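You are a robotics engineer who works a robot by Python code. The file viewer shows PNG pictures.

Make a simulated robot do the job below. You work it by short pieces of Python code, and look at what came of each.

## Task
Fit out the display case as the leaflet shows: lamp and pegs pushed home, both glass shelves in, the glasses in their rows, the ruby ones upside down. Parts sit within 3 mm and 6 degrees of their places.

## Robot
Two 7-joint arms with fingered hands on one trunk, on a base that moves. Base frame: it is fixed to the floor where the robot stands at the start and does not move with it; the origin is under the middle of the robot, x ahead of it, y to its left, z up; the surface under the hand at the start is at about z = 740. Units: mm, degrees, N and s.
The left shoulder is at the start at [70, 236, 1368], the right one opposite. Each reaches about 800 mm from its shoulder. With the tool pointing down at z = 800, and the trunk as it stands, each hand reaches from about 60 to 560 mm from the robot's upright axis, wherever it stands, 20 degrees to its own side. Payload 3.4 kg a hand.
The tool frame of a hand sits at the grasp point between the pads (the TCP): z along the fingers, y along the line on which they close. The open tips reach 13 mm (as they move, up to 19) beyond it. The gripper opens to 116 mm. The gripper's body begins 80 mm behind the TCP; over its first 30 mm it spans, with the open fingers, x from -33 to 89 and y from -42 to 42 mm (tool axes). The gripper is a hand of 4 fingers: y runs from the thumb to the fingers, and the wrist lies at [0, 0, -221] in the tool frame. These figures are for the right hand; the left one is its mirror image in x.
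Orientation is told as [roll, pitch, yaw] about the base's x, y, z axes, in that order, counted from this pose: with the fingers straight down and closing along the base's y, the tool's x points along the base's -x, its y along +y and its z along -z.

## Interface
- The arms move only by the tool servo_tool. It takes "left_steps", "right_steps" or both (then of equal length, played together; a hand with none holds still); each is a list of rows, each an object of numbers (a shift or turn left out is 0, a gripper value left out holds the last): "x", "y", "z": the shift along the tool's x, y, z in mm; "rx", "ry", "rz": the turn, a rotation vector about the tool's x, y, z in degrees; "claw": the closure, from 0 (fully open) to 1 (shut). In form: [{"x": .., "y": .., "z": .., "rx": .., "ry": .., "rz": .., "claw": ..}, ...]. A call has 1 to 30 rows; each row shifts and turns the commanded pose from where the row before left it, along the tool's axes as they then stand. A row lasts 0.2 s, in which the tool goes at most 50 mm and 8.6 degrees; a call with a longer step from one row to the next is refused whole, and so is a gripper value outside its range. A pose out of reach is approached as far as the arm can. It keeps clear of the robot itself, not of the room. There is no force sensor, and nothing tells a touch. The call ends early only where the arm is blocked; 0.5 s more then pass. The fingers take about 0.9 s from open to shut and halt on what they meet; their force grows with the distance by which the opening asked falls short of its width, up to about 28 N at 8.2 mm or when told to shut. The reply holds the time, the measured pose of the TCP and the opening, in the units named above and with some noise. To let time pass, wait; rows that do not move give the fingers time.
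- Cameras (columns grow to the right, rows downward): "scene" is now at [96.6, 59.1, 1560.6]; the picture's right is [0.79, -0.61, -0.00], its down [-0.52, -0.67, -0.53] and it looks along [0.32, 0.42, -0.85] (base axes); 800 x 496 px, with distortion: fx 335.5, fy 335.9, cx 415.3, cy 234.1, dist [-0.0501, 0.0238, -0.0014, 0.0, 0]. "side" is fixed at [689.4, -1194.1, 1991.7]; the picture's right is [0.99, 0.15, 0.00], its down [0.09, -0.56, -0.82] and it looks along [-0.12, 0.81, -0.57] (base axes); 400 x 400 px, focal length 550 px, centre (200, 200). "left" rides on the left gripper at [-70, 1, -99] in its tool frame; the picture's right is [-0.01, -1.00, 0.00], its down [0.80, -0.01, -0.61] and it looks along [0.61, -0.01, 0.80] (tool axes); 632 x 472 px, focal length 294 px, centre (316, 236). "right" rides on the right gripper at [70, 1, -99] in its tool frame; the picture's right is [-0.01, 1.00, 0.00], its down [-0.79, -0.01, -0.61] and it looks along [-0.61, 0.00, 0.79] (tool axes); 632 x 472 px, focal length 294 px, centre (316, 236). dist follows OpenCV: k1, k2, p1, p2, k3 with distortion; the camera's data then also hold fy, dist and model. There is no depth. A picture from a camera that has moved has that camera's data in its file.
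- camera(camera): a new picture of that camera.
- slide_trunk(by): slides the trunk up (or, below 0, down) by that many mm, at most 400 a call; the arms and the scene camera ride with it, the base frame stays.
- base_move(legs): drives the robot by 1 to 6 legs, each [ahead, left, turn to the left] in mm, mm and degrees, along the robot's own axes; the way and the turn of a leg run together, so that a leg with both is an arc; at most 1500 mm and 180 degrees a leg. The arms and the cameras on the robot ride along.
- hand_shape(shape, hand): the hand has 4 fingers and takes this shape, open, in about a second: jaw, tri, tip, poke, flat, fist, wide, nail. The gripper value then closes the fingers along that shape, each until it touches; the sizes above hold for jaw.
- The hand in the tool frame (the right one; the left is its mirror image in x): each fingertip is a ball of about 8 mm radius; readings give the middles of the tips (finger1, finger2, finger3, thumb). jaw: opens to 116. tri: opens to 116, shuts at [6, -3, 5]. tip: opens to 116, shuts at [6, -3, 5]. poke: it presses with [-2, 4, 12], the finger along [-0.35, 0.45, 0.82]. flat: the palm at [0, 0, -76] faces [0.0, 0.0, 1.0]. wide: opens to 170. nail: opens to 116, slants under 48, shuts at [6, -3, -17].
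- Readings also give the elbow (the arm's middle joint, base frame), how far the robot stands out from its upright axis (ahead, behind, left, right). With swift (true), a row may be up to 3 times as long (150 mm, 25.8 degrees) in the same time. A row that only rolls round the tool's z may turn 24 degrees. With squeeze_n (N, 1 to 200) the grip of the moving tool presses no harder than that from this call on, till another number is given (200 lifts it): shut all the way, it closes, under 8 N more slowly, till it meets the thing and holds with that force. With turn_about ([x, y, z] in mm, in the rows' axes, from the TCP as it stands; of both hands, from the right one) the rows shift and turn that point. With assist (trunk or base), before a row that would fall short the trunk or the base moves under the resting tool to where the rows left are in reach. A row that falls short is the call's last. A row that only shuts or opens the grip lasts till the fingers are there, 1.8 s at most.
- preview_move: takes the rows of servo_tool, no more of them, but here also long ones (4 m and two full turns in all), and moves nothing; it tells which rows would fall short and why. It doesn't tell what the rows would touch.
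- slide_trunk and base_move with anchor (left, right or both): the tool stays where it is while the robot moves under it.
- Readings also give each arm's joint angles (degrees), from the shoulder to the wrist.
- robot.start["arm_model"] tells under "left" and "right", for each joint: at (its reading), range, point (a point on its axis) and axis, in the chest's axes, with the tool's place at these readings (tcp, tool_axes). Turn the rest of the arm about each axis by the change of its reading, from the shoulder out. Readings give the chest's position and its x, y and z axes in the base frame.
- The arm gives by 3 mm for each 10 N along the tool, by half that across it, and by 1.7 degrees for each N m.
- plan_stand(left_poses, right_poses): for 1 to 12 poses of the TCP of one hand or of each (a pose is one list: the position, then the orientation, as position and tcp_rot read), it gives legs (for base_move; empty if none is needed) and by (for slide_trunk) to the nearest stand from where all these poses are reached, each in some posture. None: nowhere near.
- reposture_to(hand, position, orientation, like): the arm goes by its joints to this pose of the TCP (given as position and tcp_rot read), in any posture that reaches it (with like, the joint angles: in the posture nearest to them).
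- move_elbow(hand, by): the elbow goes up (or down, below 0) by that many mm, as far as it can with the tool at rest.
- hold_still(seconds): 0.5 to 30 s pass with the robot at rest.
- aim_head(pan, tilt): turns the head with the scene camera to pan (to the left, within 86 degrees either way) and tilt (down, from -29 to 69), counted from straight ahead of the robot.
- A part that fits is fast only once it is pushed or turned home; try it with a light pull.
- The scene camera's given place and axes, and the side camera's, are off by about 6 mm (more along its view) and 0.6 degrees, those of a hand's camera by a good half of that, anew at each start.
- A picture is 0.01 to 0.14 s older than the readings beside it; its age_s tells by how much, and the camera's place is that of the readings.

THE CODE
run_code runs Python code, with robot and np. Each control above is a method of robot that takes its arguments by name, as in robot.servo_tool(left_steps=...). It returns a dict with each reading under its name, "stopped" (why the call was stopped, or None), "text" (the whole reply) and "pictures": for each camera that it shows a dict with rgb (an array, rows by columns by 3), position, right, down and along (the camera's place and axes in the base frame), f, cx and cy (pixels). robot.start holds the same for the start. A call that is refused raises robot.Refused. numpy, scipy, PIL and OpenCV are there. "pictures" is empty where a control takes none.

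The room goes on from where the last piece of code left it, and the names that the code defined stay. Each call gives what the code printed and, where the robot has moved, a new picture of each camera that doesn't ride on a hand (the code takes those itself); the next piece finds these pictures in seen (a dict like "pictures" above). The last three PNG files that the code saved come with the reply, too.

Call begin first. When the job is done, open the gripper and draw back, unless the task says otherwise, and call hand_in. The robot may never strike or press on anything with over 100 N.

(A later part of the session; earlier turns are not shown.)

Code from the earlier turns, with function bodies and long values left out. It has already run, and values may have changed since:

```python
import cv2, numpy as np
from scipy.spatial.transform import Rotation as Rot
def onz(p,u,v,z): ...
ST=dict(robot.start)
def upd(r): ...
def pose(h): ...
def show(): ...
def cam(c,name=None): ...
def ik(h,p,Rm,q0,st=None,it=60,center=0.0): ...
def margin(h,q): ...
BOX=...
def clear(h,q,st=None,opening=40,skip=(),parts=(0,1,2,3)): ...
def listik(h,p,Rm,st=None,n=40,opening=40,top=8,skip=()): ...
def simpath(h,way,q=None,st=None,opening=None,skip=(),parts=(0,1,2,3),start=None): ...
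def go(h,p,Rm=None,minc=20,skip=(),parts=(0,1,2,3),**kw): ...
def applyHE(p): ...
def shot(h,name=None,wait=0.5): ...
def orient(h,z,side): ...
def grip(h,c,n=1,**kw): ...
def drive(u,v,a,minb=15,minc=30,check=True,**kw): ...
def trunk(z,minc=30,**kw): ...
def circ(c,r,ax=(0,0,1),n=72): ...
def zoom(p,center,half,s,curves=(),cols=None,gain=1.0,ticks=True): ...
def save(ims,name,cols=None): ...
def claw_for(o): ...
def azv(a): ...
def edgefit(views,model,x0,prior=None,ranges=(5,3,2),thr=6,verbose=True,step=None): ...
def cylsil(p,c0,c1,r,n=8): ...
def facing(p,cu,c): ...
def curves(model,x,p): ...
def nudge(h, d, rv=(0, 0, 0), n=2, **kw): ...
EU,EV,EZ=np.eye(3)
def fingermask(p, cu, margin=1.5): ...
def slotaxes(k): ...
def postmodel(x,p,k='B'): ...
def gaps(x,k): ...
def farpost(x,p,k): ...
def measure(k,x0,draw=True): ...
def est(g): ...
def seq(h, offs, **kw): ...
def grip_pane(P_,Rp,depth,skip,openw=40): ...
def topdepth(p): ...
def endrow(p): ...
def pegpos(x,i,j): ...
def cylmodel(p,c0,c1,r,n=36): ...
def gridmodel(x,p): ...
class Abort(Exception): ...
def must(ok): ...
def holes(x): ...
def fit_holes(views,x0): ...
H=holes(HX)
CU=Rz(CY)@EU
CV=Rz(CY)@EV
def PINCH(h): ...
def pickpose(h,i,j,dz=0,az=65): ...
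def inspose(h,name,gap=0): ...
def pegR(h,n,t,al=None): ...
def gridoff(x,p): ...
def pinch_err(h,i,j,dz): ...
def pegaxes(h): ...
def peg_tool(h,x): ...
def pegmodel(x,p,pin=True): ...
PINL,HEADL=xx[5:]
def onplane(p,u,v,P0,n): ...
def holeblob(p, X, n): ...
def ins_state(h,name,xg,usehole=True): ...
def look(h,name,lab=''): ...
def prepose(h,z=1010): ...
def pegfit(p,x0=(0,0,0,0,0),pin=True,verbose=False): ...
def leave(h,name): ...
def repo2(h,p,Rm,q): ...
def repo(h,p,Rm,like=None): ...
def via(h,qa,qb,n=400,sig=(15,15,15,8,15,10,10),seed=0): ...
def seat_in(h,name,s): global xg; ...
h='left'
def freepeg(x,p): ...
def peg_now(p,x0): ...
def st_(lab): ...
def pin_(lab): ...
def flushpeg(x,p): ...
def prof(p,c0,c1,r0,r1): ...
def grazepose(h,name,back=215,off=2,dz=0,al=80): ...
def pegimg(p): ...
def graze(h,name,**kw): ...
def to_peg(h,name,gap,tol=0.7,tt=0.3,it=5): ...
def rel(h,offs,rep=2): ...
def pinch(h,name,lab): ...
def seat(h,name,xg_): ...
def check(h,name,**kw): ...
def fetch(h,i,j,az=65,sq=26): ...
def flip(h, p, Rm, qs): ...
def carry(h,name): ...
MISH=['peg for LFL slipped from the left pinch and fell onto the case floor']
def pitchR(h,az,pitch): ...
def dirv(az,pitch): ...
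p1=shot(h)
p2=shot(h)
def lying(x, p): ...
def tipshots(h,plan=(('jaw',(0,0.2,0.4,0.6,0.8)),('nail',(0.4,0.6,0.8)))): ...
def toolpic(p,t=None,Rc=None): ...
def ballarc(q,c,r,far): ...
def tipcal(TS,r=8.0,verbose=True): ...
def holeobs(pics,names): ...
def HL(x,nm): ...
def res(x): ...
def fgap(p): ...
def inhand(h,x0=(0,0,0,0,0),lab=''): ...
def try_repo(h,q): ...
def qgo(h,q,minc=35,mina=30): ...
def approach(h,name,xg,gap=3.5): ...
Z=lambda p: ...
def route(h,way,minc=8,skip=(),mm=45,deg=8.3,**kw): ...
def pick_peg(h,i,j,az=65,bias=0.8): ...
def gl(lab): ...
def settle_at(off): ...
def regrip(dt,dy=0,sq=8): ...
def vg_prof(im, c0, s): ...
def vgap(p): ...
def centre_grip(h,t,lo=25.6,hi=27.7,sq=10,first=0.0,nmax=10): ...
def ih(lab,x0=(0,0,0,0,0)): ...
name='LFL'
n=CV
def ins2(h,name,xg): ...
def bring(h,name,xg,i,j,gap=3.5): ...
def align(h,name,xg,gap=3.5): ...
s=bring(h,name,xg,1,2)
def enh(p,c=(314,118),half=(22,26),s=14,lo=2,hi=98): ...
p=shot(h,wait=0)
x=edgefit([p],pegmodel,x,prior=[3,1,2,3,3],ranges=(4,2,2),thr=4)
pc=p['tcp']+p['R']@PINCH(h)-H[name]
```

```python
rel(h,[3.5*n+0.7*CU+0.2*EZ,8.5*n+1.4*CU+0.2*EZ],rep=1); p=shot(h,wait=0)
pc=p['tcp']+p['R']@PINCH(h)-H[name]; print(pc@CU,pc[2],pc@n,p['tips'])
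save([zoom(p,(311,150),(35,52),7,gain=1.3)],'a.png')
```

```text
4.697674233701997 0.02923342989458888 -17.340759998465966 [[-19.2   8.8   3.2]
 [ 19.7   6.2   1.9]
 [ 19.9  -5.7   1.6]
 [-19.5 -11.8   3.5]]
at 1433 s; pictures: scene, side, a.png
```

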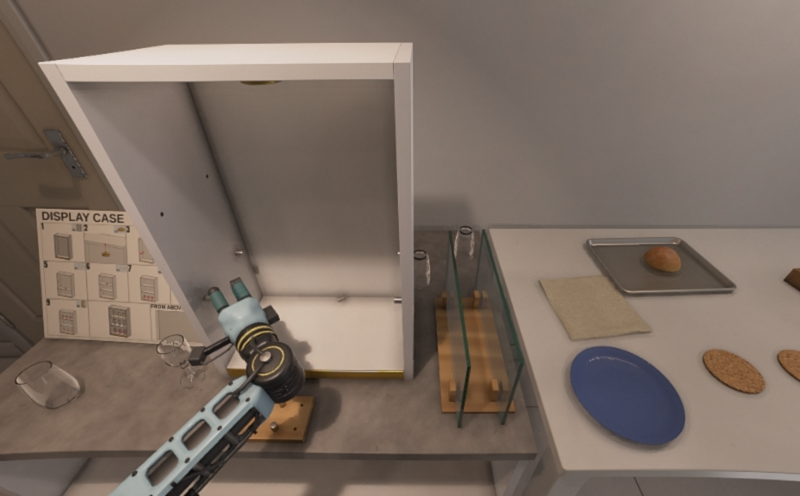

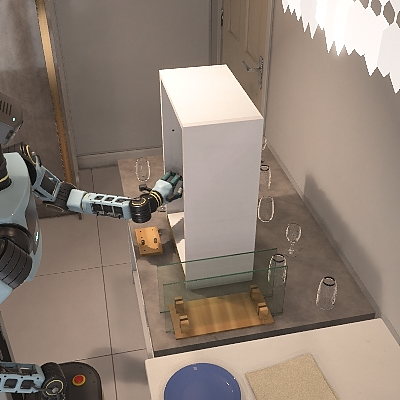

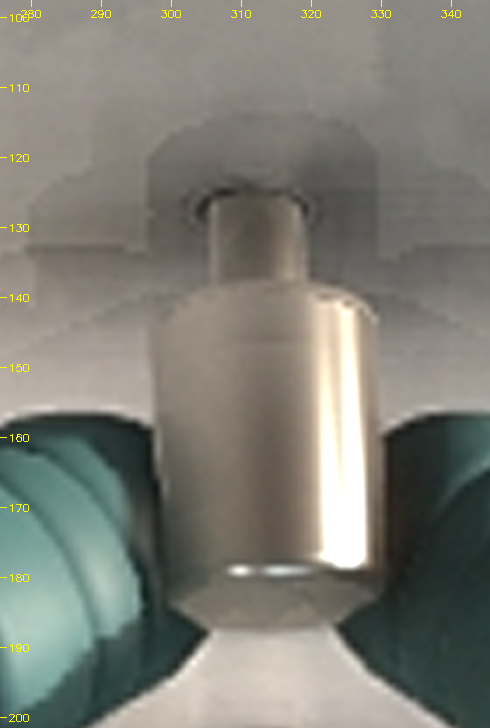

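```python
rel(h,[3*n+0.6*CU],rep=1); p=shot(h,wait=0)
pc=p['tcp']+p['R']@PINCH(h)-H[name]; print(pc@CU,pc[2],pc@n,p['tips'])
save([zoom(p,(311,150),(35,52),7,gain=1.3)],'a.png')
```

```text
5.475305826265911 -0.19357145487481375 -12.54177693225676 [[-18.9   4.9   5.4]
 [ 19.3   7.8   5. ]
 [ 19.3  -6.1   5.4]
 [-19.4  -8.4   4.8]]
at 1434 s; pictures: scene, side, a.png
```

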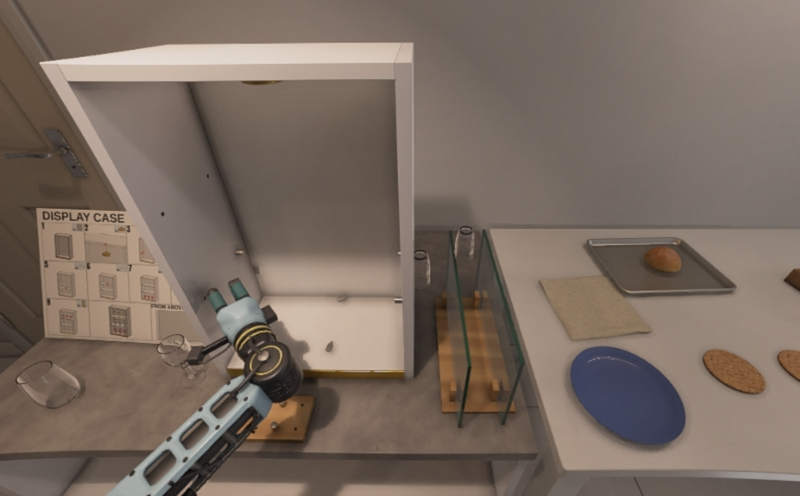

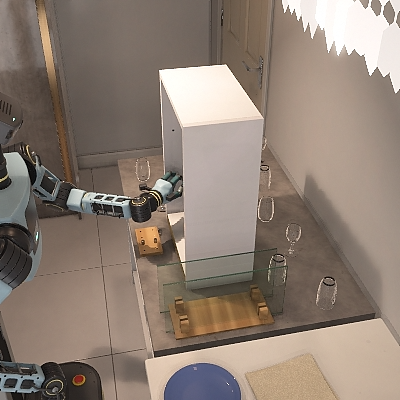

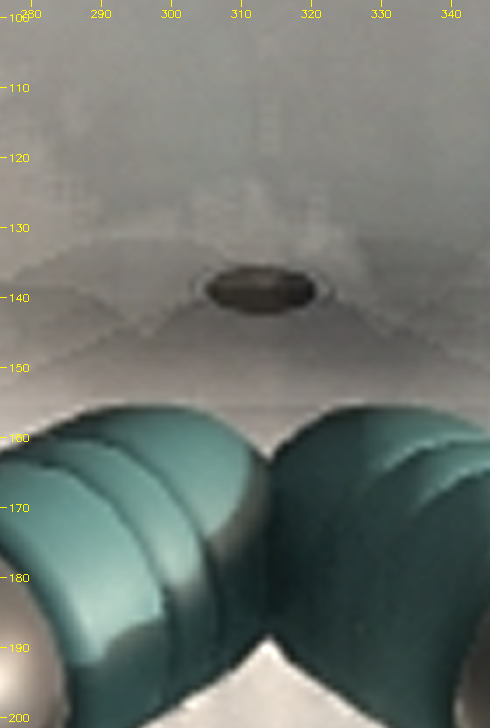

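```python
MISH.append('third peg for LFL sprang from the pinch during the push and fell onto the case floor')
nudge(h,-45*n-5*CU,n=4); upd(robot.hold_still(seconds=2))
sc=cam('scene'); save([zoom(sc,(320,350),(100,70),5,gain=1.0)],'a.png')
```

```text
at 1439 s; pictures: scene, side, a.png
```

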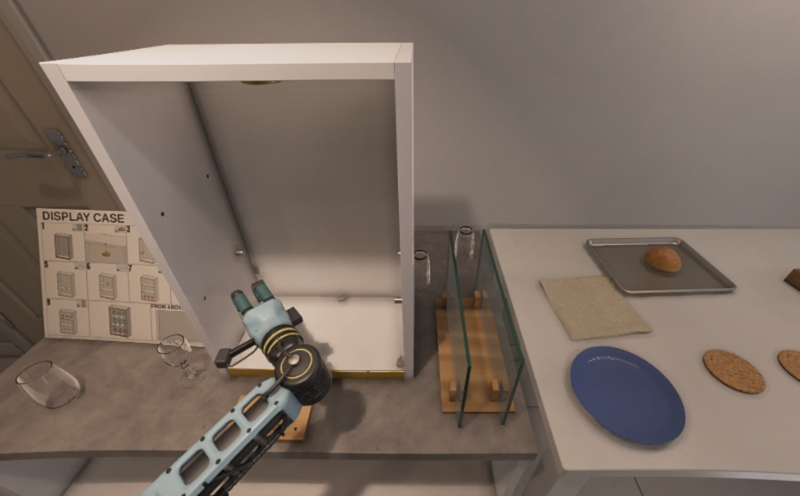

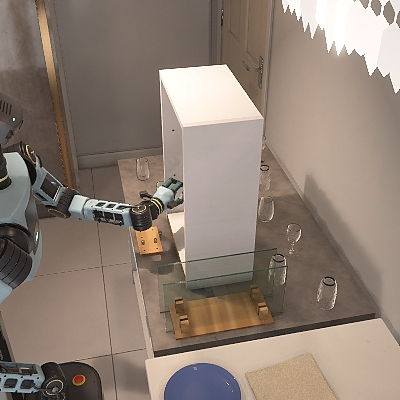

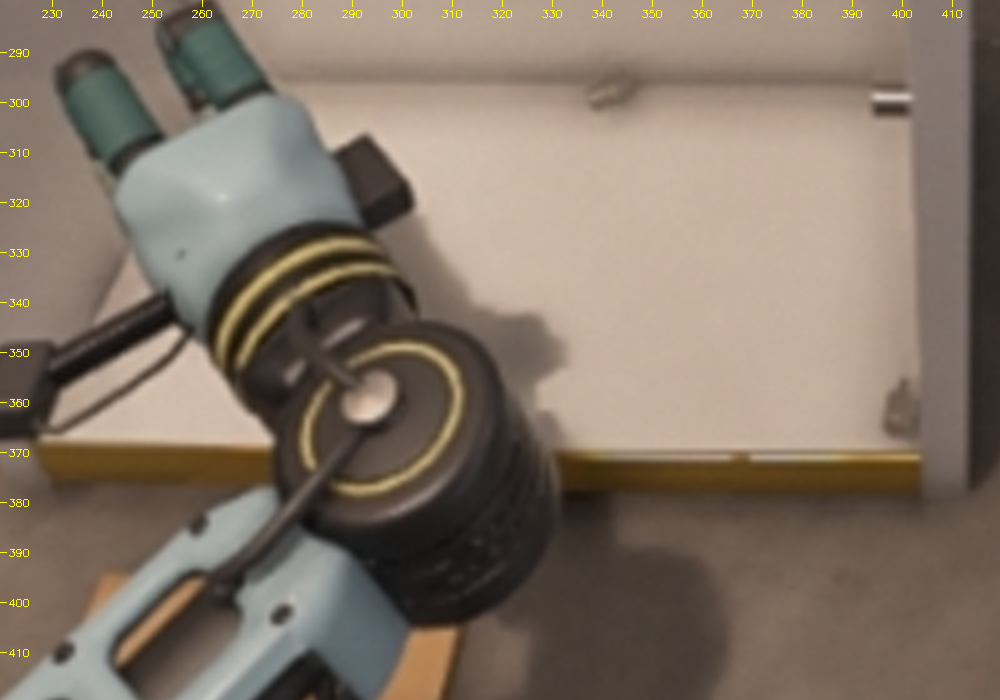

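```python
BOX['loosepeg3']=((440,-88,768),(475,-70,781))
must(route(h,[(np.array([450,130,930.]),pose(h)[1])],minc=15))
upd(robot.hand_shape(shape='poke',hand=h)); T=np.mean([shot(h)['tips'] for k in range(1)],0); print(T)
POKE=np.array([-2.0,2.5,5.0])
def pokeR(az,pitch): return orient(h,dirv(az,pitch),-azv(az))
Rm=pokeR(0,48); A0=np.array([639,80,774.])
pp=A0+[-35,0,35]-Rm@POKE
way=[(np.array([480,110,880.]),Rm),(pp+[-30,0,30],Rm)]
print(simpath(h,way)); must(route(h,way,minc=12))
VA=[shot(h)]
must(go(h,pp+[0,-30,0],minc=8,quiet=True)); VA.append(shot(h))
must(go(h,pp+[0,30,0],minc=8,quiet=True)); VA.append(shot(h))
must(go(h,pp,minc=8,quiet=True)); VA.append(shot(h)); show()
save([VA[-1]['rgb']],'a.png'); save([zoom(p,A0,(35,25),6) for p in VA],'b.png',4)
```

```text
[[-18.3  13.2 -20.8]
 [ 19.1  12.3 -20.6]
 [ 18.9 -13.5 -20.1]
 [ -0.5   1.4   6.5]]
(True, (50.1, 'case_f', 3), array([ 28.29,  -4.28,  -3.03,  82.66,  -4.85, -69.29, -86.6 ]), 18.72482628930222)
left C [604.46  81.53 814.9 ] x [0.74 0.   0.67] y [ 0. -1.  0.] z [ 0.67  0.   -0.74] open 0.0 poke q [34.2, -3.7, -3.0, 68.0, -4.4, -60.4, -85.6] elbow [151.55 103.66 941.8 ]
right C [  16.65 -459.58  584.5 ] x [-0.29  0.94 -0.19] y [ 0.96  0.27 -0.12] z [-0.06 -0.22 -0.97] open 21.9 jaw q [-55.0, 20.0, 0.3, 114.7, 0.3, -64.6, -0.4] elbow [-215.92 -443.77  981.9 ]
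base [ -92.36 -114.05    0.4 ] chest z 1151.2 out [714.0, 263.0, 291.0, 392.0] t 1451.1
at 1451 s; pictures: scene, side, a.png, b.png
```

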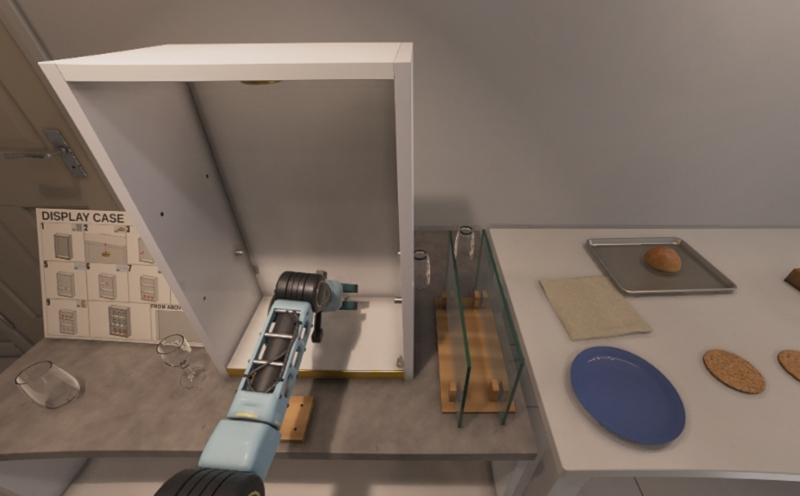

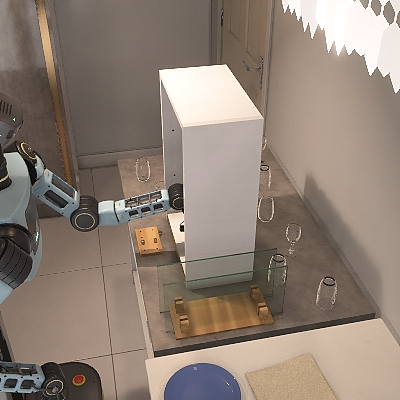

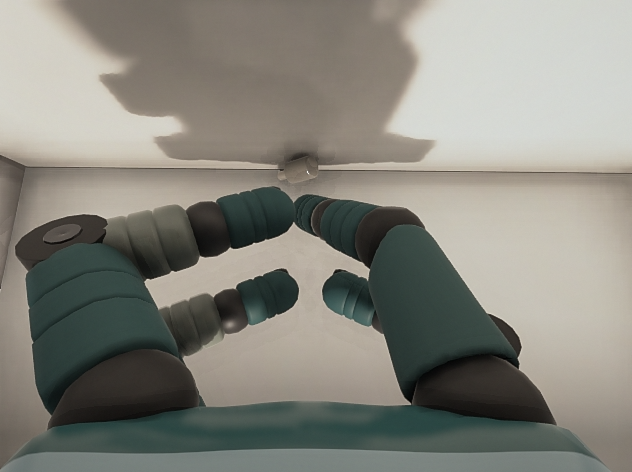

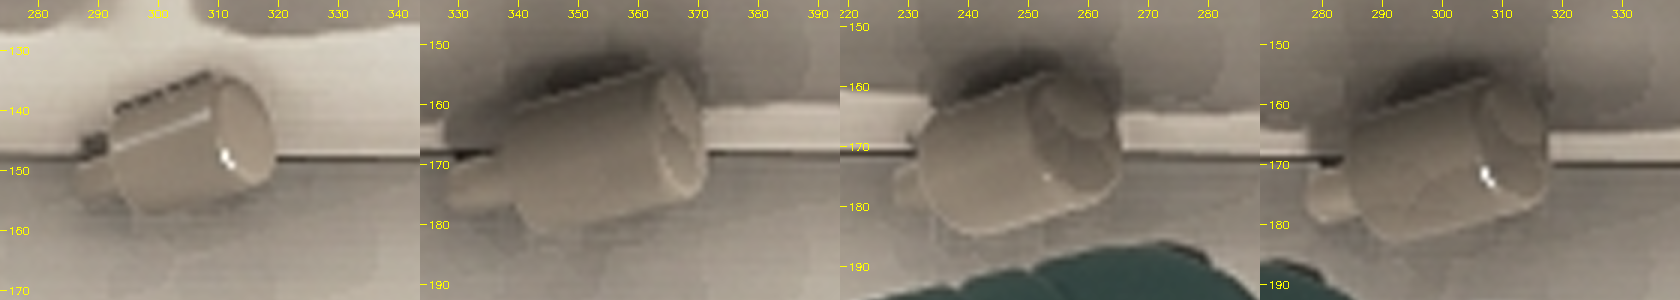

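```python
def lying(x,p):
    s=np.array(x[:3]); a=azv(x[3]); out=[]
    out+=[(c,fingermask(p,c,2) if ST[p['h']+'_shape' if False else 'left_opening'] is None else np.ones(len(c),bool)) for c in cylsil(p,s-14*a,s-0.7*a,5.95,16)]
    far_sh=(p['position']-s)@a<0
    out+=[(c,np.ones(len(c),bool)) for c in cylsil(p,s+4*a,s+6.5*a,2.45,5)]
    for c,sg in((s,1),(s-HEADL*a,-1)):
        cu=circ(c,5.85,a,48); vis=(p['position']-c)@a*sg>0
        out.append((cu,np.ones(len(cu),bool) if vis else facing(p,cu,c)))
    return out
def lyingA(x,p):
    ln=np.array([x[4],80,x[2]-6])+np.linspace(-110,110,60)[:,None]*CV
    return lying(x,p)+[(ln,np.abs(ln[:,1]-76)>22)]
print(onz(VA[3],311,165,774),onz(VA[3],279,178,774),onz(VA[3],200,168,768))
xa=edgefit(VA+[applyHE(p1),applyHE(p2)][:0],lyingA,[642,72,774,-58,650],prior=[4,4,3,10,4],ranges=(5,3,2,2),thr=3)
save([zoom(p,A0,(35,25),6,curves(lyingA,xa,p)) for p in VA],'b.png',4)
def linepts(p,X0,X1):
    return None
print(BOX['case_f'],BOX['case_b'])
```

```text
[635.12  83.25 774.  ] [654.04  64.02 774.  ] [654.58  16.18 768.  ]
edgefit [641.14  71.42 774.95 -55.14 649.95] n 623 med 0.5 inl 0.64
((438, -105, 735), (668, 294, 769)) ((651, -105, 735), (668, 294, 1330))
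at 1451 s; pictures: b.png
```

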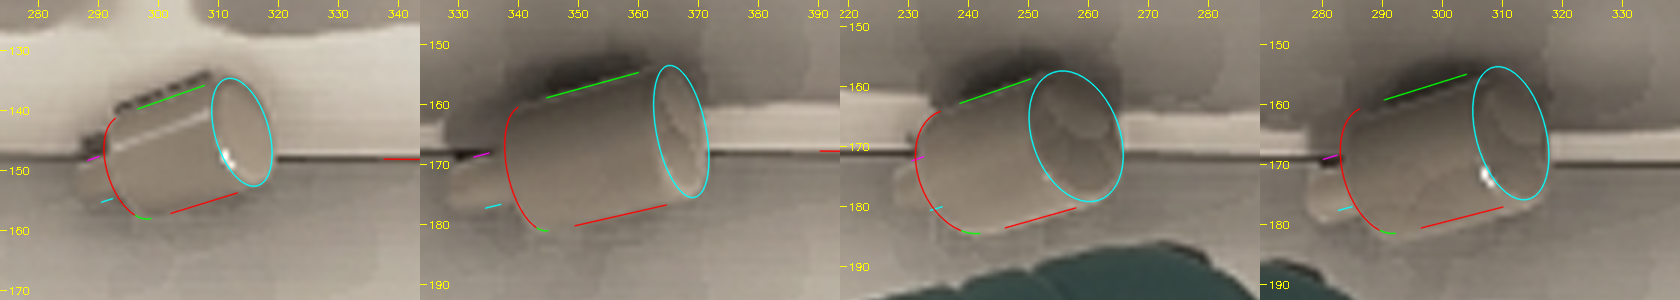

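```python
POKE=np.array([-1.2,1.5,5.7]); ims=[]
def tipC(p): return p['tcp']+p['R']@POKE
def poke_to(X,n_=3,tol=0.7,it=3):
    for k in range(it):
        p=shot(h,wait=0.5 if k==0 else 0); e=np.array(X,float)-tipC(p)
        if np.abs(e).max()<tol: break
        nudge(h,e*(1 if k==0 else 0.7),n=max(2,int(np.linalg.norm(e)/6)+1))
    p=shot(h,wait=0); print('tip',tipC(p)); return p
p=poke_to([637,83,795]); p=poke_to([640.5,83.3,791]); ims.append(zoom(p,A0,(50,40),5))
nudge(h,(0,0,-4.8),n=4); p=shot(h,wait=0); print(tipC(p)); ims.append(zoom(p,A0,(50,40),5))
d=azv(-145); nudge(h,8*d,n=5); p=shot(h,wait=0); print(tipC(p)); ims.append(zoom(p,A0,(50,40),5))
save(ims,'a.png',3)
```

```text
tip [637.36  82.51 795.6 ]
tip [639.83  82.89 791.2 ]
[638.8   82.67 786.65]
[634.68  79.28 786.85]
at 1459 s; pictures: scene, side, a.png
```

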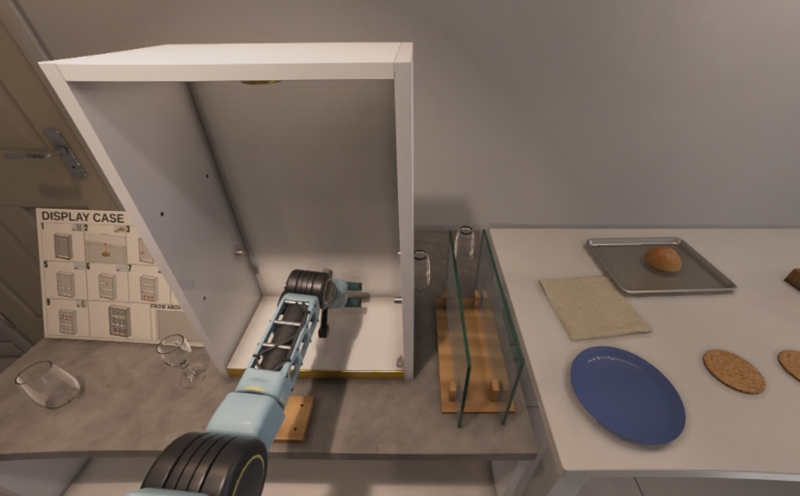

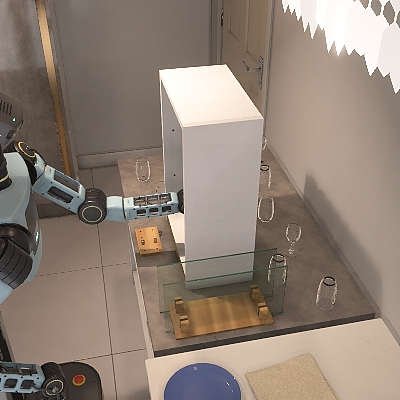

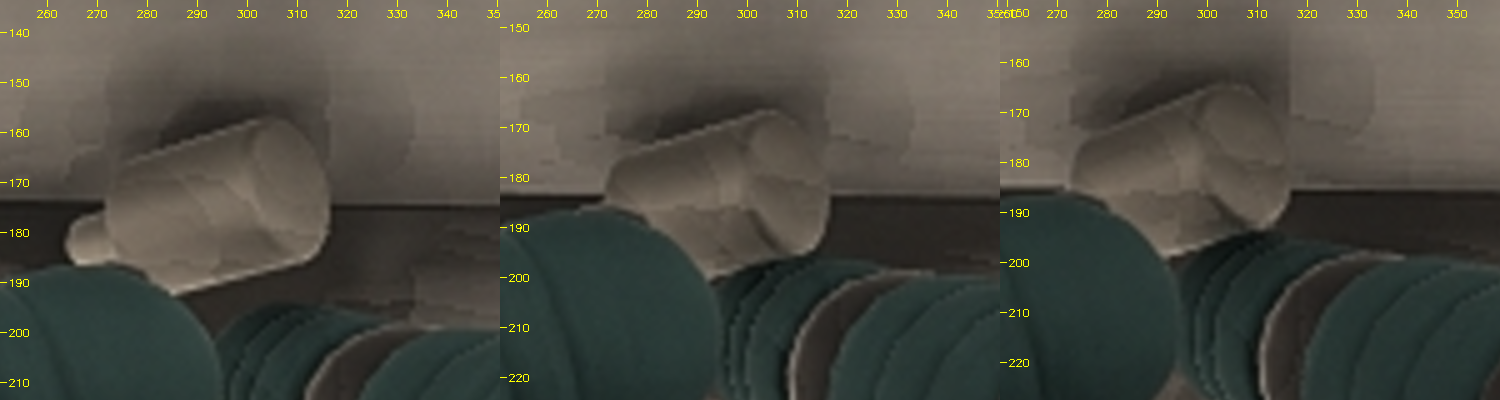

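```python
ims=[]
nudge(h,8*d+[0,-1.5,0],n=5); p=shot(h,wait=0); print(tipC(p)); ims.append(zoom(p,(300,175),(50,45),5))
nudge(h,8*d+[0,0,1],n=5); p=shot(h,wait=0); print(tipC(p)); ims.append(zoom(p,(300,175),(50,45),5))
nudge(h,(0,0,12),n=3); p=shot(h); print(tipC(p)); ims.append(zoom(p,(300,160),(50,45),5))
save(ims,'a.png',3)
```

```text
[626.91  72.75 787.88]
[620.04  67.7  787.88]
[622.23  67.39 799.39]
at 1465 s; pictures: scene, side, a.png
```

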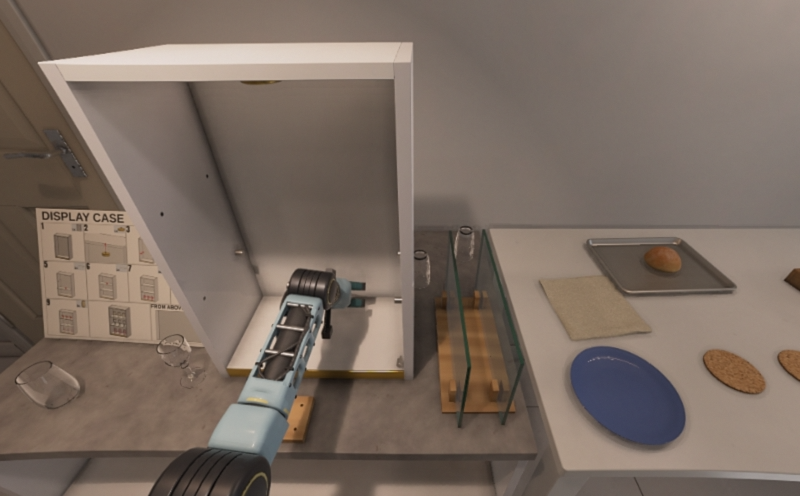

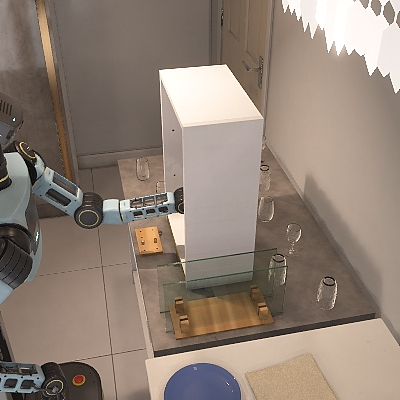

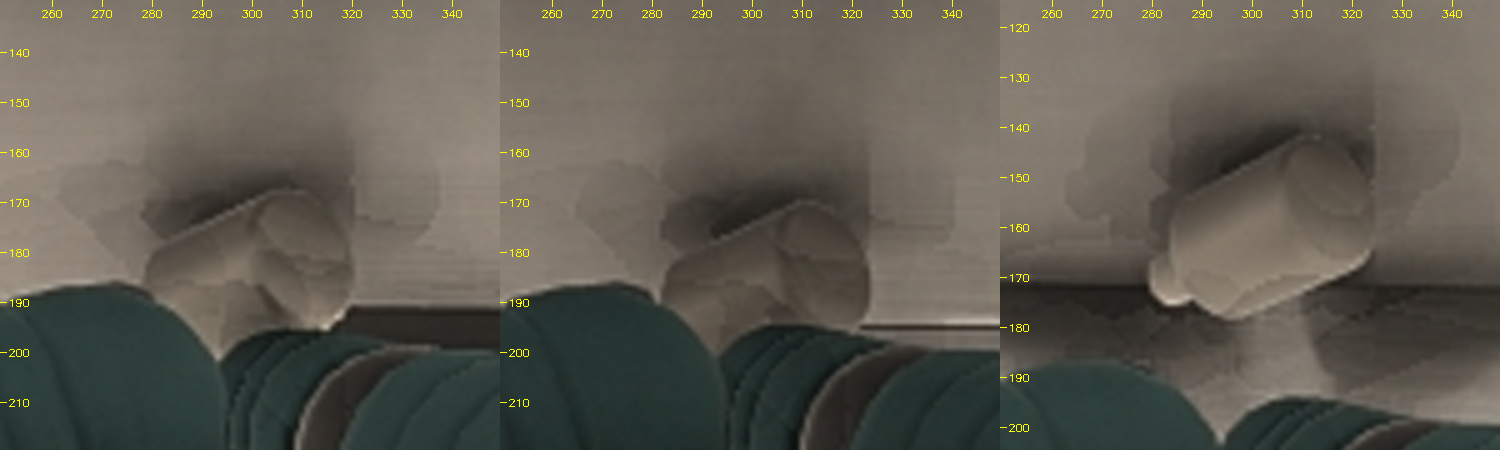

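```python
FZ=768.4
def lyfit(pics,x0,prior=(4,4,0.3,10),verbose=True,z=None):
    return edgefit(pics,lying,x0,prior=prior,ranges=(5,3,2,2),thr=3,verbose=verbose)
def ly_init(p,end_px,tip_px,z):
    e1=onz(p,*end_px,z); e2=onz(p,*tip_px,z); a=(e2-e1)/np.linalg.norm(e2-e1); return np.r_[e1+14.7*a,np.degrees(np.arctan2(a[1],a[0]))]
x0=ly_init(p,(315.5,154),(283,170),FZ+6); print(x0); xa=lyfit([p],x0)
upd(robot.hold_still(seconds=2)); p=shot(h,wait=0); xa=lyfit([p],xa)
save([zoom(p,xa[:3],(40,30),7,curves(lying,xa,p))],'a.png')
```

```text
[629.63  60.8  774.4  -42.03]
edgefit [629.4   60.69 774.97 -42.4 ] n 107 med 0.24 inl 0.73
edgefit [626.23  61.1  776.25 -43.11] n 108 med 0.3 inl 0.79
at 1467 s; pictures: scene, side, a.png
```

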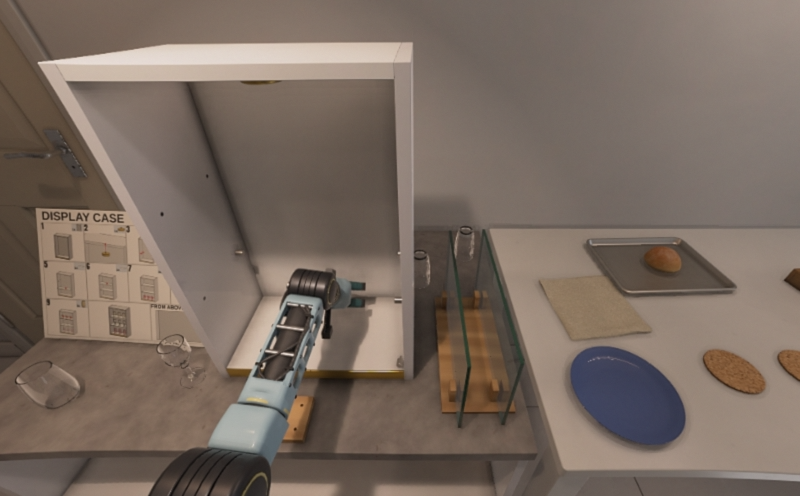

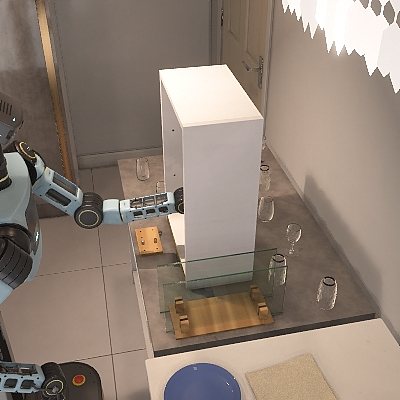

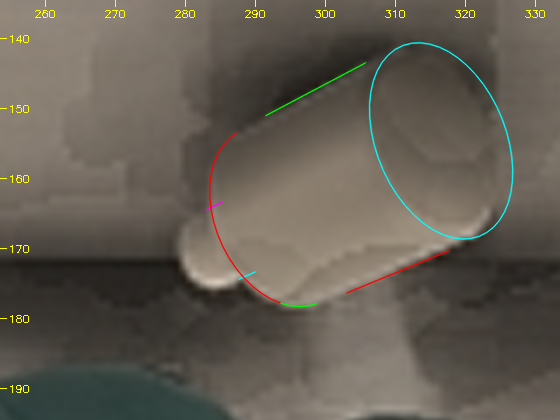

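```python
def lyfit(pics,x0,z,verbose=True):
    m=lambda x,p:lying(np.r_[x[:2],z,x[2]],p)
    x=edgefit(pics,m,np.r_[x0[:2],x0[3]],prior=[3,3,8],ranges=(3,2,2),thr=3,verbose=verbose); return np.r_[x[:2],z,x[2]]
xa=lyfit([p],x0,FZ+6); ims=[]
c=xa[:3]-6*azv(xa[3]); d=azv(xa[3]-90); st0=c-17*d; print(c,st0)
poke_to([st0[0],st0[1],792]); p=poke_to([st0[0],st0[1],FZ+10]); ims.append(zoom(p,(300,200),(60,50),4))
nudge(h,25*d,n=8); p=shot(h,wait=0); ims.append(zoom(p,(300,200),(60,50),4))
nudge(h,20*d,n=6); p=shot(h,wait=0); ims.append(zoom(p,(300,200),(60,50),4))
nudge(h,-3*d+[0,0,25],n=4); p=shot(h); print(tipC(p)); ims.append(zoom(p,(300,140),(60,50),4))
save(ims,'a.png',4)
```

```text
edgefit [630.53  60.49 -43.65] n 104 med 0.29 inl 0.79
[626.19  64.63 774.4 ] [637.93  76.93 774.4 ]
tip [638.42  76.62 791.33]
tip [637.29  76.96 778.12]
[608.21  45.95 801.31]
at 1477 s; pictures: scene, side, a.png
```

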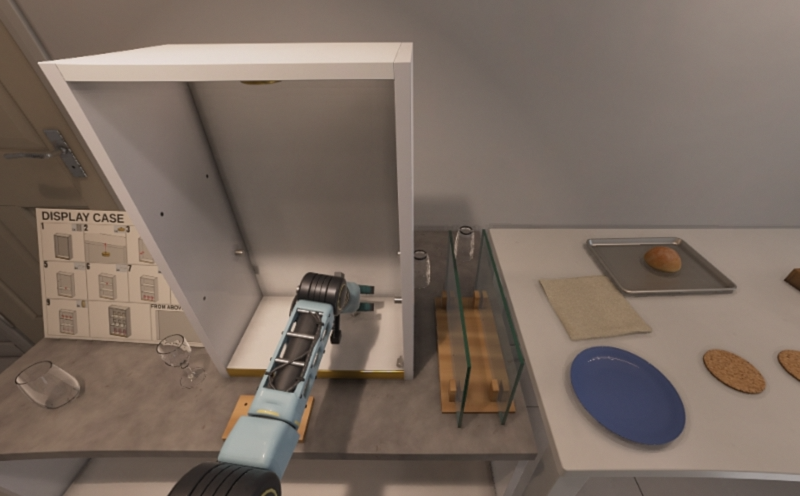

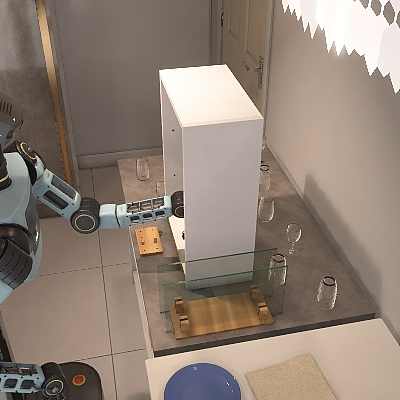

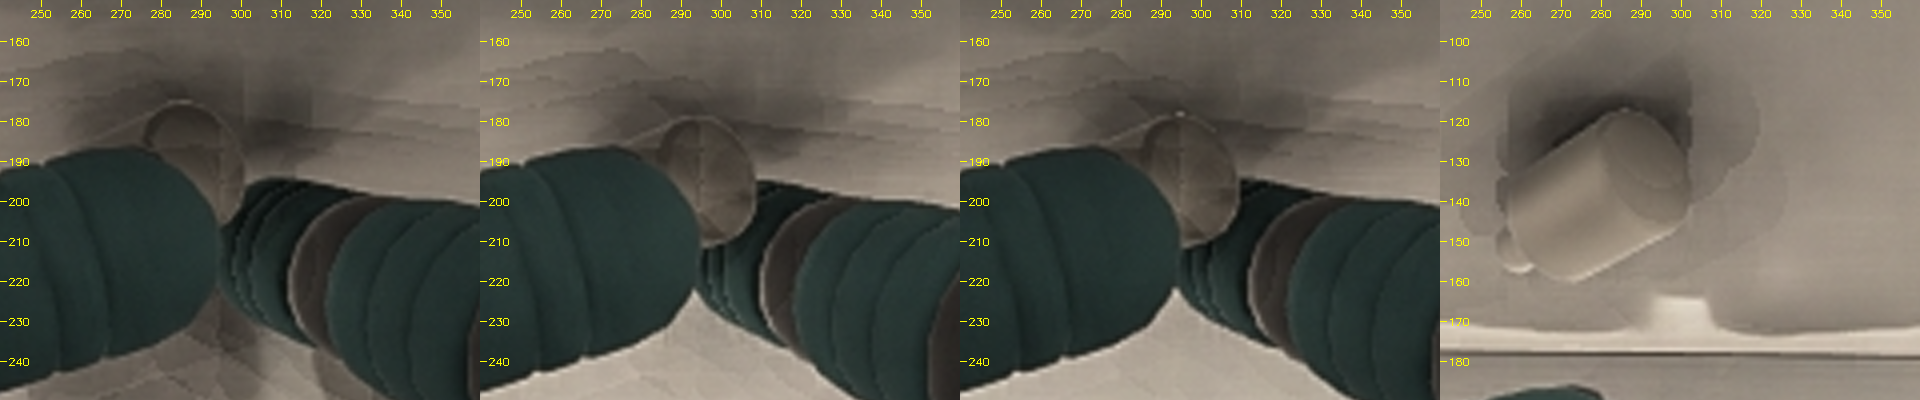

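```python
xa=lyfit([p],ly_init(p,(290,131),(258,153),FZ+6),FZ+6); print(xa); ims=[zoom(p,xa[:3],(40,30),6,curves(lying,xa,p))]
c=xa[:3]-6*azv(xa[3]); d=azv(xa[3]-90); st0=c-17*d
poke_to([st0[0],st0[1],792],it=2); p=poke_to([st0[0],st0[1],FZ+10],it=2)
nudge(h,32*d,n=9); nudge(h,-3*d+[0,0,25],n=4); p=shot(h)
xa=lyfit([p],xa+np.r_[29*d,0],FZ+6); print(xa); ims.append(zoom(p,xa[:3],(40,30),6,curves(lying,xa,p)))
save(ims,'a.png',2)
```

```text
edgefit [602.15  29.89 -40.02] n 103 med 0.29 inl 0.83
[602.15  29.89 774.4  -40.02]
tip [608.86  46.46 791.98]
tip [608.5   46.16 778.38]
edgefit [584.51   7.92 -42.06] n 91 med 0.66 inl 0.54
[584.51   7.92 774.4  -42.06]
at 1484 s; pictures: scene, side, a.png
```

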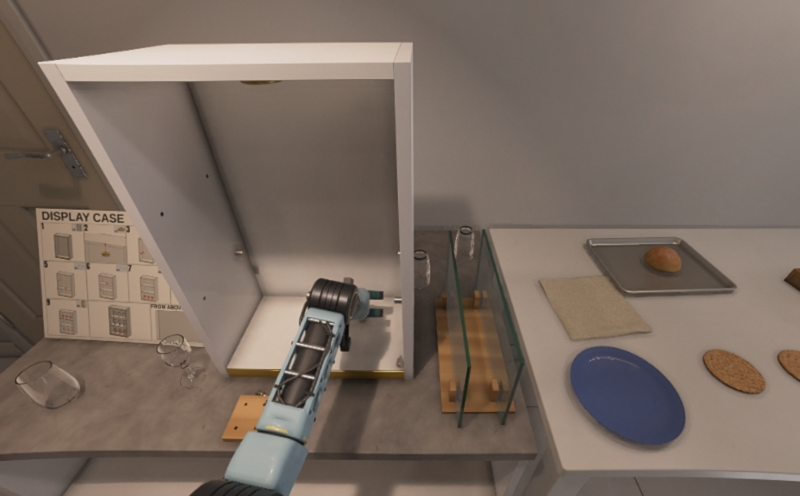

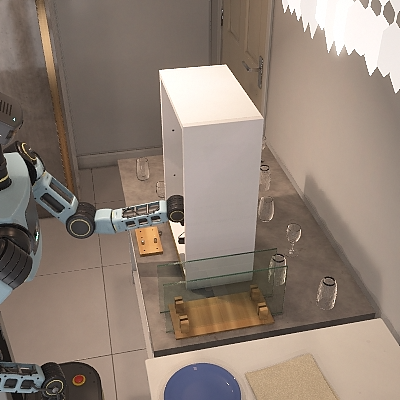

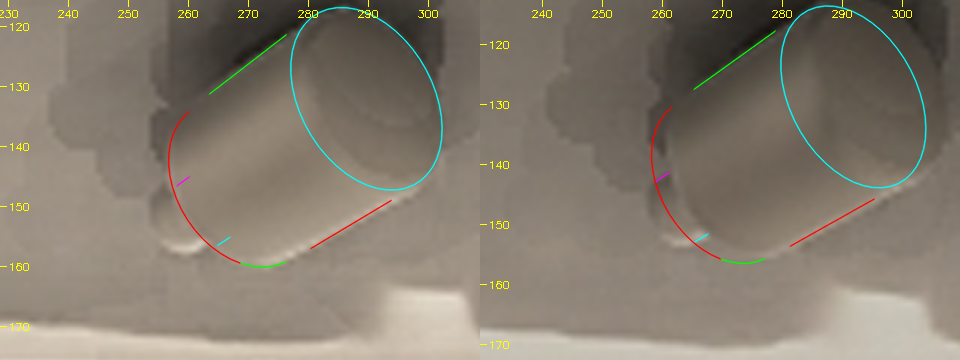

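```python
BOX.pop('loosepeg',None)
def nailR(h,az): return orient(h,-EZ,-azv(az))
def NP(h): return np.array([19.0 if h=='left' else -19.0,0,-19.0])
def nailpose(h,x,hgt,back=10.3):
    # hgt: height of the tips' middles over the peg's axis
    Rm=nailR(h,x[3]); return np.array(x[:3])-back*azv(x[3])+[0,0,hgt]-Rm@NP(h),Rm
pp,Rm=nailpose(h,xa,45); listik(h,pp,Rm,opening=22,top=4)
way=[(np.array([560,40,850.]),pokeR(-10,60)),(pp+[-10,10,15],Rm),(pp,Rm)]
print(simpath(h,way))
nudge(h,(-25,15,30),n=3)
upd(robot.hand_shape(shape='nail',hand=h)); grip(h,claw_for(23),n=3,squeeze_n=200)
must(route(h,way,minc=8)); p=shot(h); show(); print(p['tips'])
save([p['rgb'],zoom(p,xa[:3],(40,30),7,curves(lying,xa,p))],'a.png',2)
```

```text
(np.False_, (28.9, 'case_f', 3), array([ -65.,  -22., -146.,    3., -163., -114.,  171.]), 1.0)
NOT MOVED: left hand would fall short: row 2, 3 (row 2: the arm is stretched; short by 4.0 mm and 5.0 degrees; no clear posture reaches the last pose from here; it does with the base 100.0 mm ahead and 0.0 to the left; it does with the tool turned by [12.0, -27.0, 0.0] degrees about the base axes; with assist the robot looks for a place from which the rows are in reach)
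Traceback (most recent call last):
  File "code199", line 12, in <module>
    must(route(h,way,minc=8)); p=shot(h); show(); print(p['tips'])
    ~~~~^^^^^^^^^^^^^^^^^^^^^
  File "code97", line 4, in must
    if not ok: raise Abort('step not done')
               ^^^^^^^^^^^^^^^^^^^^^^^^^^^^
Abort: step not done
at 1489 s; pictures: scene, side
```

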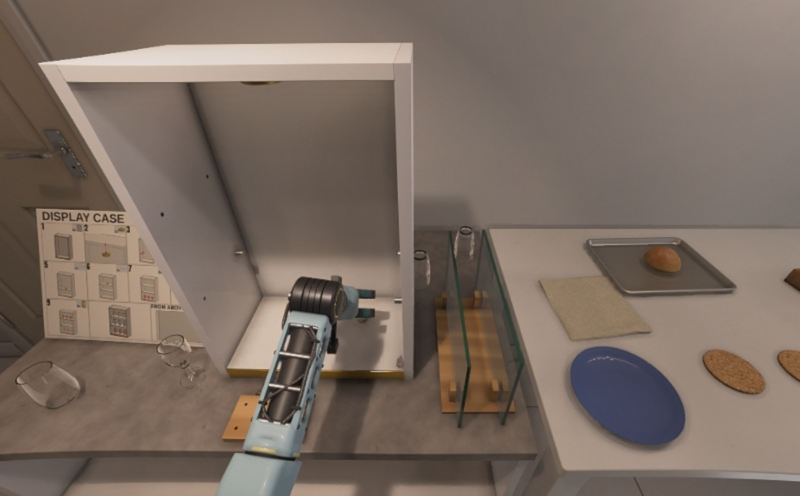

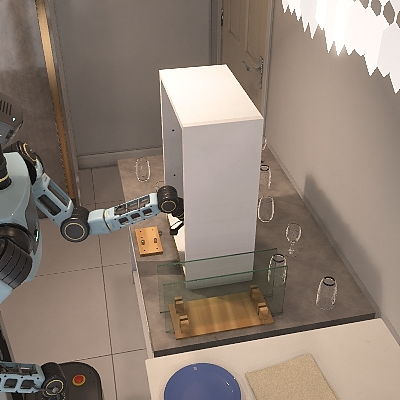

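```python
def insF(h,name,gap=0,al=90,back=10.3):
    n=CV if name[0]=='L' else -CV; a=np.radians(al); z=np.cos(a)*n+np.sin(a)*CU; side=-(np.sin(a)*n-np.cos(a)*CU); Rm=orient(h,z,side)
    return H[name]-n*(back+gap)-Rm@NP(h),Rm
q0=np.array(ST[h+'_joint angles'],float)
for u in(-40,10):
  for v in(-200,-110,-20):
    for z in(1150,1250,1330):
        st=(u,v,0,z); q,ok=ik(h,*nailpose(h,xa,3),q0,st,center=0.2); q2,ok2=ik(h,*insF(h,'LFL',5),[30,30,-50,110,-40,-40,70],st,center=0.2)
        print(st,ok,np.round(q),round(margin(h,q)),clear(h,q,st,22,parts=(0,1))[:2],'|',ok2,np.round(q2),round(margin(h,q2)))
```

```text
(-40, -200, 0, 1150) True [  54.   12.  -33.   42.   32.  -89. -120.] 26 (36.4, 'case_b') | True [-29.  51.  14. 109. -84.  -9. 135.] 35
(-40, -200, 0, 1250) False [ 67. -22. -87.   3. -69. 106. -86.] 1 (4.8, 'case_r') | True [ -7.  68. -33.  91. -93. -40. 159.] 13
(-40, -200, 0, 1330) False [-65. 146.  72.   3.  17. 114.  52.] 1 (115.6, 'case_t') | True [ 13.  59. -61.  70. -98. -50. 169.] 3
(-40, -110, 0, 1150) True [  57.    1.  -35.   35.   30.  -87. -113.] 24 (36.4, 'case_b') | True [-21.  66. -10. 119. -59. -35. 117.] 25
(-40, -110, 0, 1250) False [ -65.  146.   64.    3.  121. -114. -171.] 1 (61.7, 'case_l') | True [-11.  55. -26. 101. -85. -35. 135.] 37
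(-40, -110, 0, 1330) False [ 56. -22. -91.   3. -58.  93. -42.] 1 (-51.3, 'case_r') | True [  4.  51. -49.  81. -95. -46. 150.] 22
(-40, -20, 0, 1150) False [  68.  -17.  -30.    8.   22.  -76. -111.] 6 (46.8, 'case_b') | True [ -5.  56. -29. 124. -52. -44.  97.] 20
(-40, -20, 0, 1250) False [  68.  -10. -118.   17.  -69.   64.   76.] 13 (72.5, 'case_r') | True [ -6.  44. -33. 105. -77. -39. 115.] 39
(-40, -20, 0, 1330) False [ 169.  146.  106.    3.  125. -114.   19.] 1 (327.2, 'counter') | True [  2.  40. -46.  86. -92. -45. 134.] 38
(10, -200, 0, 1150) True [  43.   22.  -37.   68.   39.  -95. -110.] 20 (36.4, 'case_b') | True [ -6. 101. -47. 116. -70. -58. 159.] 13
(10, -200, 0, 1250) True [  40.   13.  -32.   46.   29.  -79. -119.] 36 (36.4, 'case_b') | True [-20.  75. -30.  98. -89. -49. 159.] 13
(10, -200, 0, 1330) False [ 43. -10.  41.  27. -37. -62. 171.] 1 (51.8, 'case_b') | True [  1.  63. -54.  79. -98. -54. 167.] 5
(10, -110, 0, 1150) True [  45.   12.  -41.   64.   35.  -95. -103.] 20 (36.4, 'case_b') | True [-17.  91. -31. 127. -61. -58. 135.] 17
(10, -110, 0, 1250) True [  43.    2.  -36.   40.   26.  -78. -111.] 25 (36.4, 'case_b') | True [-19.  64. -30. 108. -83. -47. 138.] 34
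(10, -110, 0, 1330) False [ 61. -22. -84.   3. -59. 111. -89.] 1 (-52.0, 'case_r') | True [ -5.  55. -47.  89. -94. -51. 149.] 23
(10, -20, 0, 1150) True [ 51.  -1. -47.  51.  34. -92. -97.] 22 (36.4, 'case_b') | True [-14.  65. -29. 132. -58. -52. 105.] 12
(10, -20, 0, 1250) False [  53.  -14.  -34.   16.   20.  -69. -108.] 9 (41.2, 'case_b') | True [-13.  52. -36. 113. -79. -47. 119.] 31
(10, -20, 0, 1330) False [ -65.  146.   63.    3.  119. -114. -171.] 1 (104.4, 'case_t') | True [ -5.  45. -47.  93. -91. -51. 133.] 39
at 1489 s; pictures: none, as the robot has not moved
```

```python
must(route(h,[(np.array([455,60,880.]),pose(h)[1])],minc=15))
must(drive(5,-110,0,minc=20)); trunk(1175); show()
way=[(np.array([560,40,850.]),pokeR(-10,60)),(pp+[-10,10,15],Rm),(pp,Rm)]
print(simpath(h,way))
must(route(h,way,minc=8)); p=shot(h); show(); print(p['tips'])
save([p['rgb'],zoom(p,xa[:3],(40,30),7,curves(lying,xa,p))],'a.png',2)
```

```text
base [   6.42 -113.24    0.  ]
chest 1172.1
left C [556.89  59.56 902.4 ] x [ 0.74 -0.    0.67] y [-0.01 -1.    0.  ] z [ 0.67 -0.   -0.74] open 22.6 nail q [9.5, -7.4, -8.0, 116.3, -10.2, -84.6, -86.5] elbow [146.66  90.   909.5 ]
right C [ 111.81 -456.2   605.3 ] x [-0.28  0.94 -0.19] y [ 0.96  0.26 -0.11] z [-0.06 -0.22 -0.97] open 21.9 jaw q [-55.2, 20.1, 0.3, 115.0, 0.3, -64.8, -0.3] elbow [-119.73 -443.89 1001.7 ]
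base [   6.42 -113.24    0.  ] chest z 1172.1 out [567.0, 263.0, 294.0, 392.0] t 1493.0
(True, (17.9, 'case_f', 3), array([  38.78,   -3.51,  -13.6 ,   65.09,    6.06, -103.65, -117.82]), 7.1452368901608025)
left C [561.08  29.05 800.6 ] x [ 0.74 -0.67  0.  ] y [-0.67 -0.74  0.  ] z [ 0. -0. -1.] open 22.6 nail q [38.6, -3.3, -14.2, 65.3, 6.5, -103.5, -117.2] elbow [268.57 102.32 980.  ]
right C [ 112.   -456.27  605.5 ] x [-0.28  0.94 -0.19] y [ 0.96  0.26 -0.11] z [-0.06 -0.22 -0.97] open 21.9 jaw q [-54.9, 20.0, 0.1, 114.4, 0.2, -64.4, -0.3] elbow [-116.26 -439.01 1002.2 ]
base [   6.42 -113.24    0.  ] chest z 1174.6 out [626.0, 263.0, 291.0, 392.0] t 1495.8
[[-19.4  19.9 -16.4]
 [ 19.3  20.5 -16.4]
 [ 18.6 -19.9 -17. ]
 [-18.8 -18.8 -16.8]]
at 1496 s; pictures: scene, side, a.png
```

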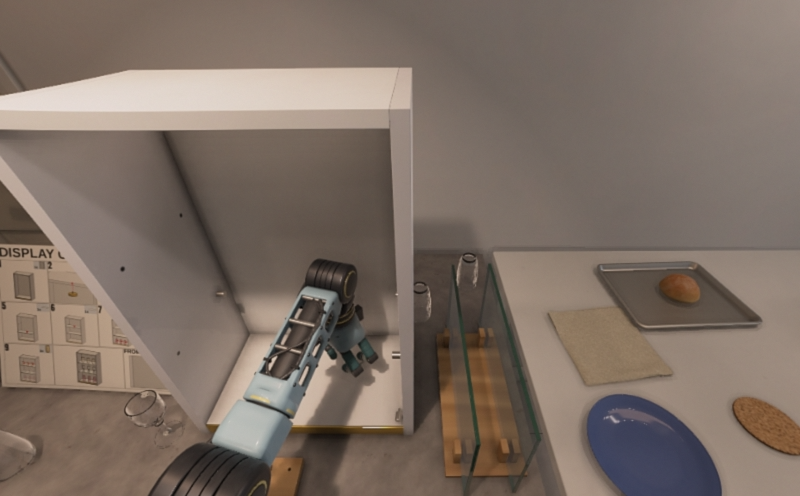

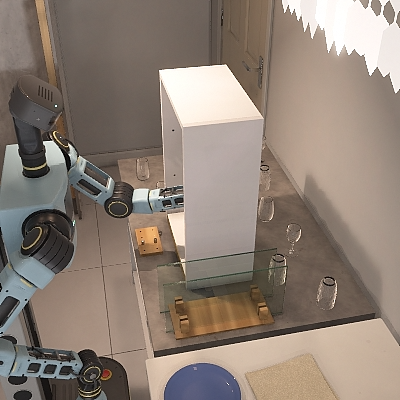

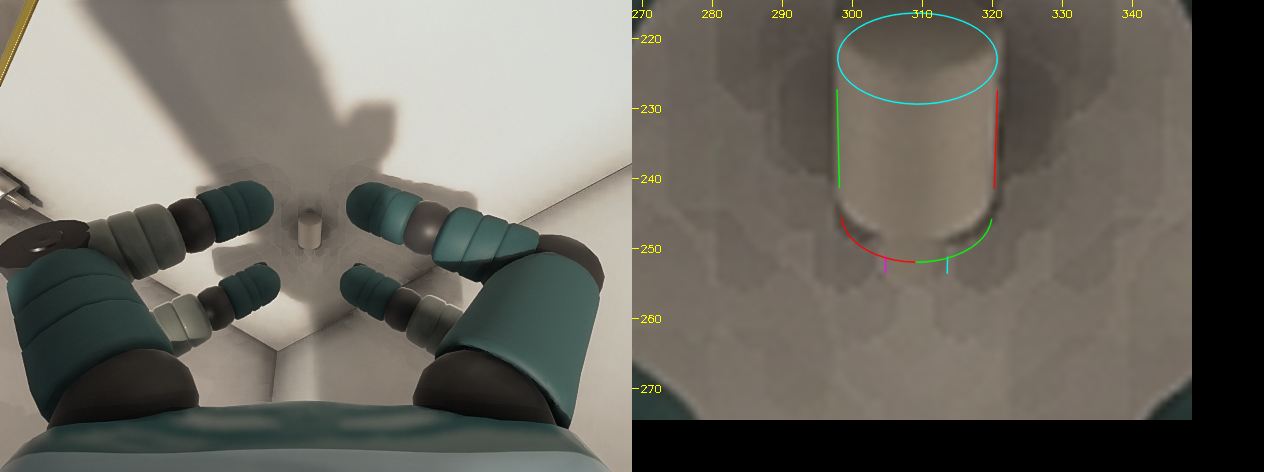

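```python
def NP(h): return np.array([19.0 if h=='left' else -19.0,0,-17.0])
ims=[]
def nail_err(x,z,hgt,back=10.3):
    p=shot(h); x=lyfit([p],x,z,verbose=False); pp,Rm=nailpose(h,x,hgt,back); e=pp-p['tcp']; rv=Rot.from_matrix(Rm@p['R'].T).as_rotvec(degrees=True)
    print('peg',x,'e',e,'rv',rv); return x,e,rv,p
xa[:2]-=1.6*azv(xa[3])[:2]
for hg in(20,7,7):
    xa,e,rv,p=nail_err(xa,FZ+6,hg); ims.append(zoom(p,xa[:3],(45,35),4,curves(lying,xa,p))); nudge(h,e,rv*[0.5,0.5,1] if np.abs(rv).max()>0.7 else (0,0,0),n=max(2,int(np.linalg.norm(e)/6)+1))
xa,e,rv,p=nail_err(xa,FZ+6,7); ims.append(zoom(p,xa[:3],(45,35),4,curves(lying,xa,p)))
save(ims,'a.png',4); save([zoom(p,(310,260),(90,60),6,gain=1.3)],'b.png')
```

```text
peg [582.51   9.34 774.4  -43.28] e [  0.45  -0.99 -23.28] rv [ 0.03  0.06 -1.33]
peg [582.67  10.15 774.4  -42.41] e [ -0.99  -1.06 -12.99] rv [-0.1  -0.17  0.78]
peg [582.77  10.16 774.4  -43.49] e [-1.09  1.77  0.41] rv [-0.17  0.18 -0.81]
peg [582.63  10.84 774.4  -43.19] e [ 1.41 -0.12 -0.58] rv [-0.15  0.09  0.  ]
at 1501 s; pictures: scene, side, a.png, b.png
```

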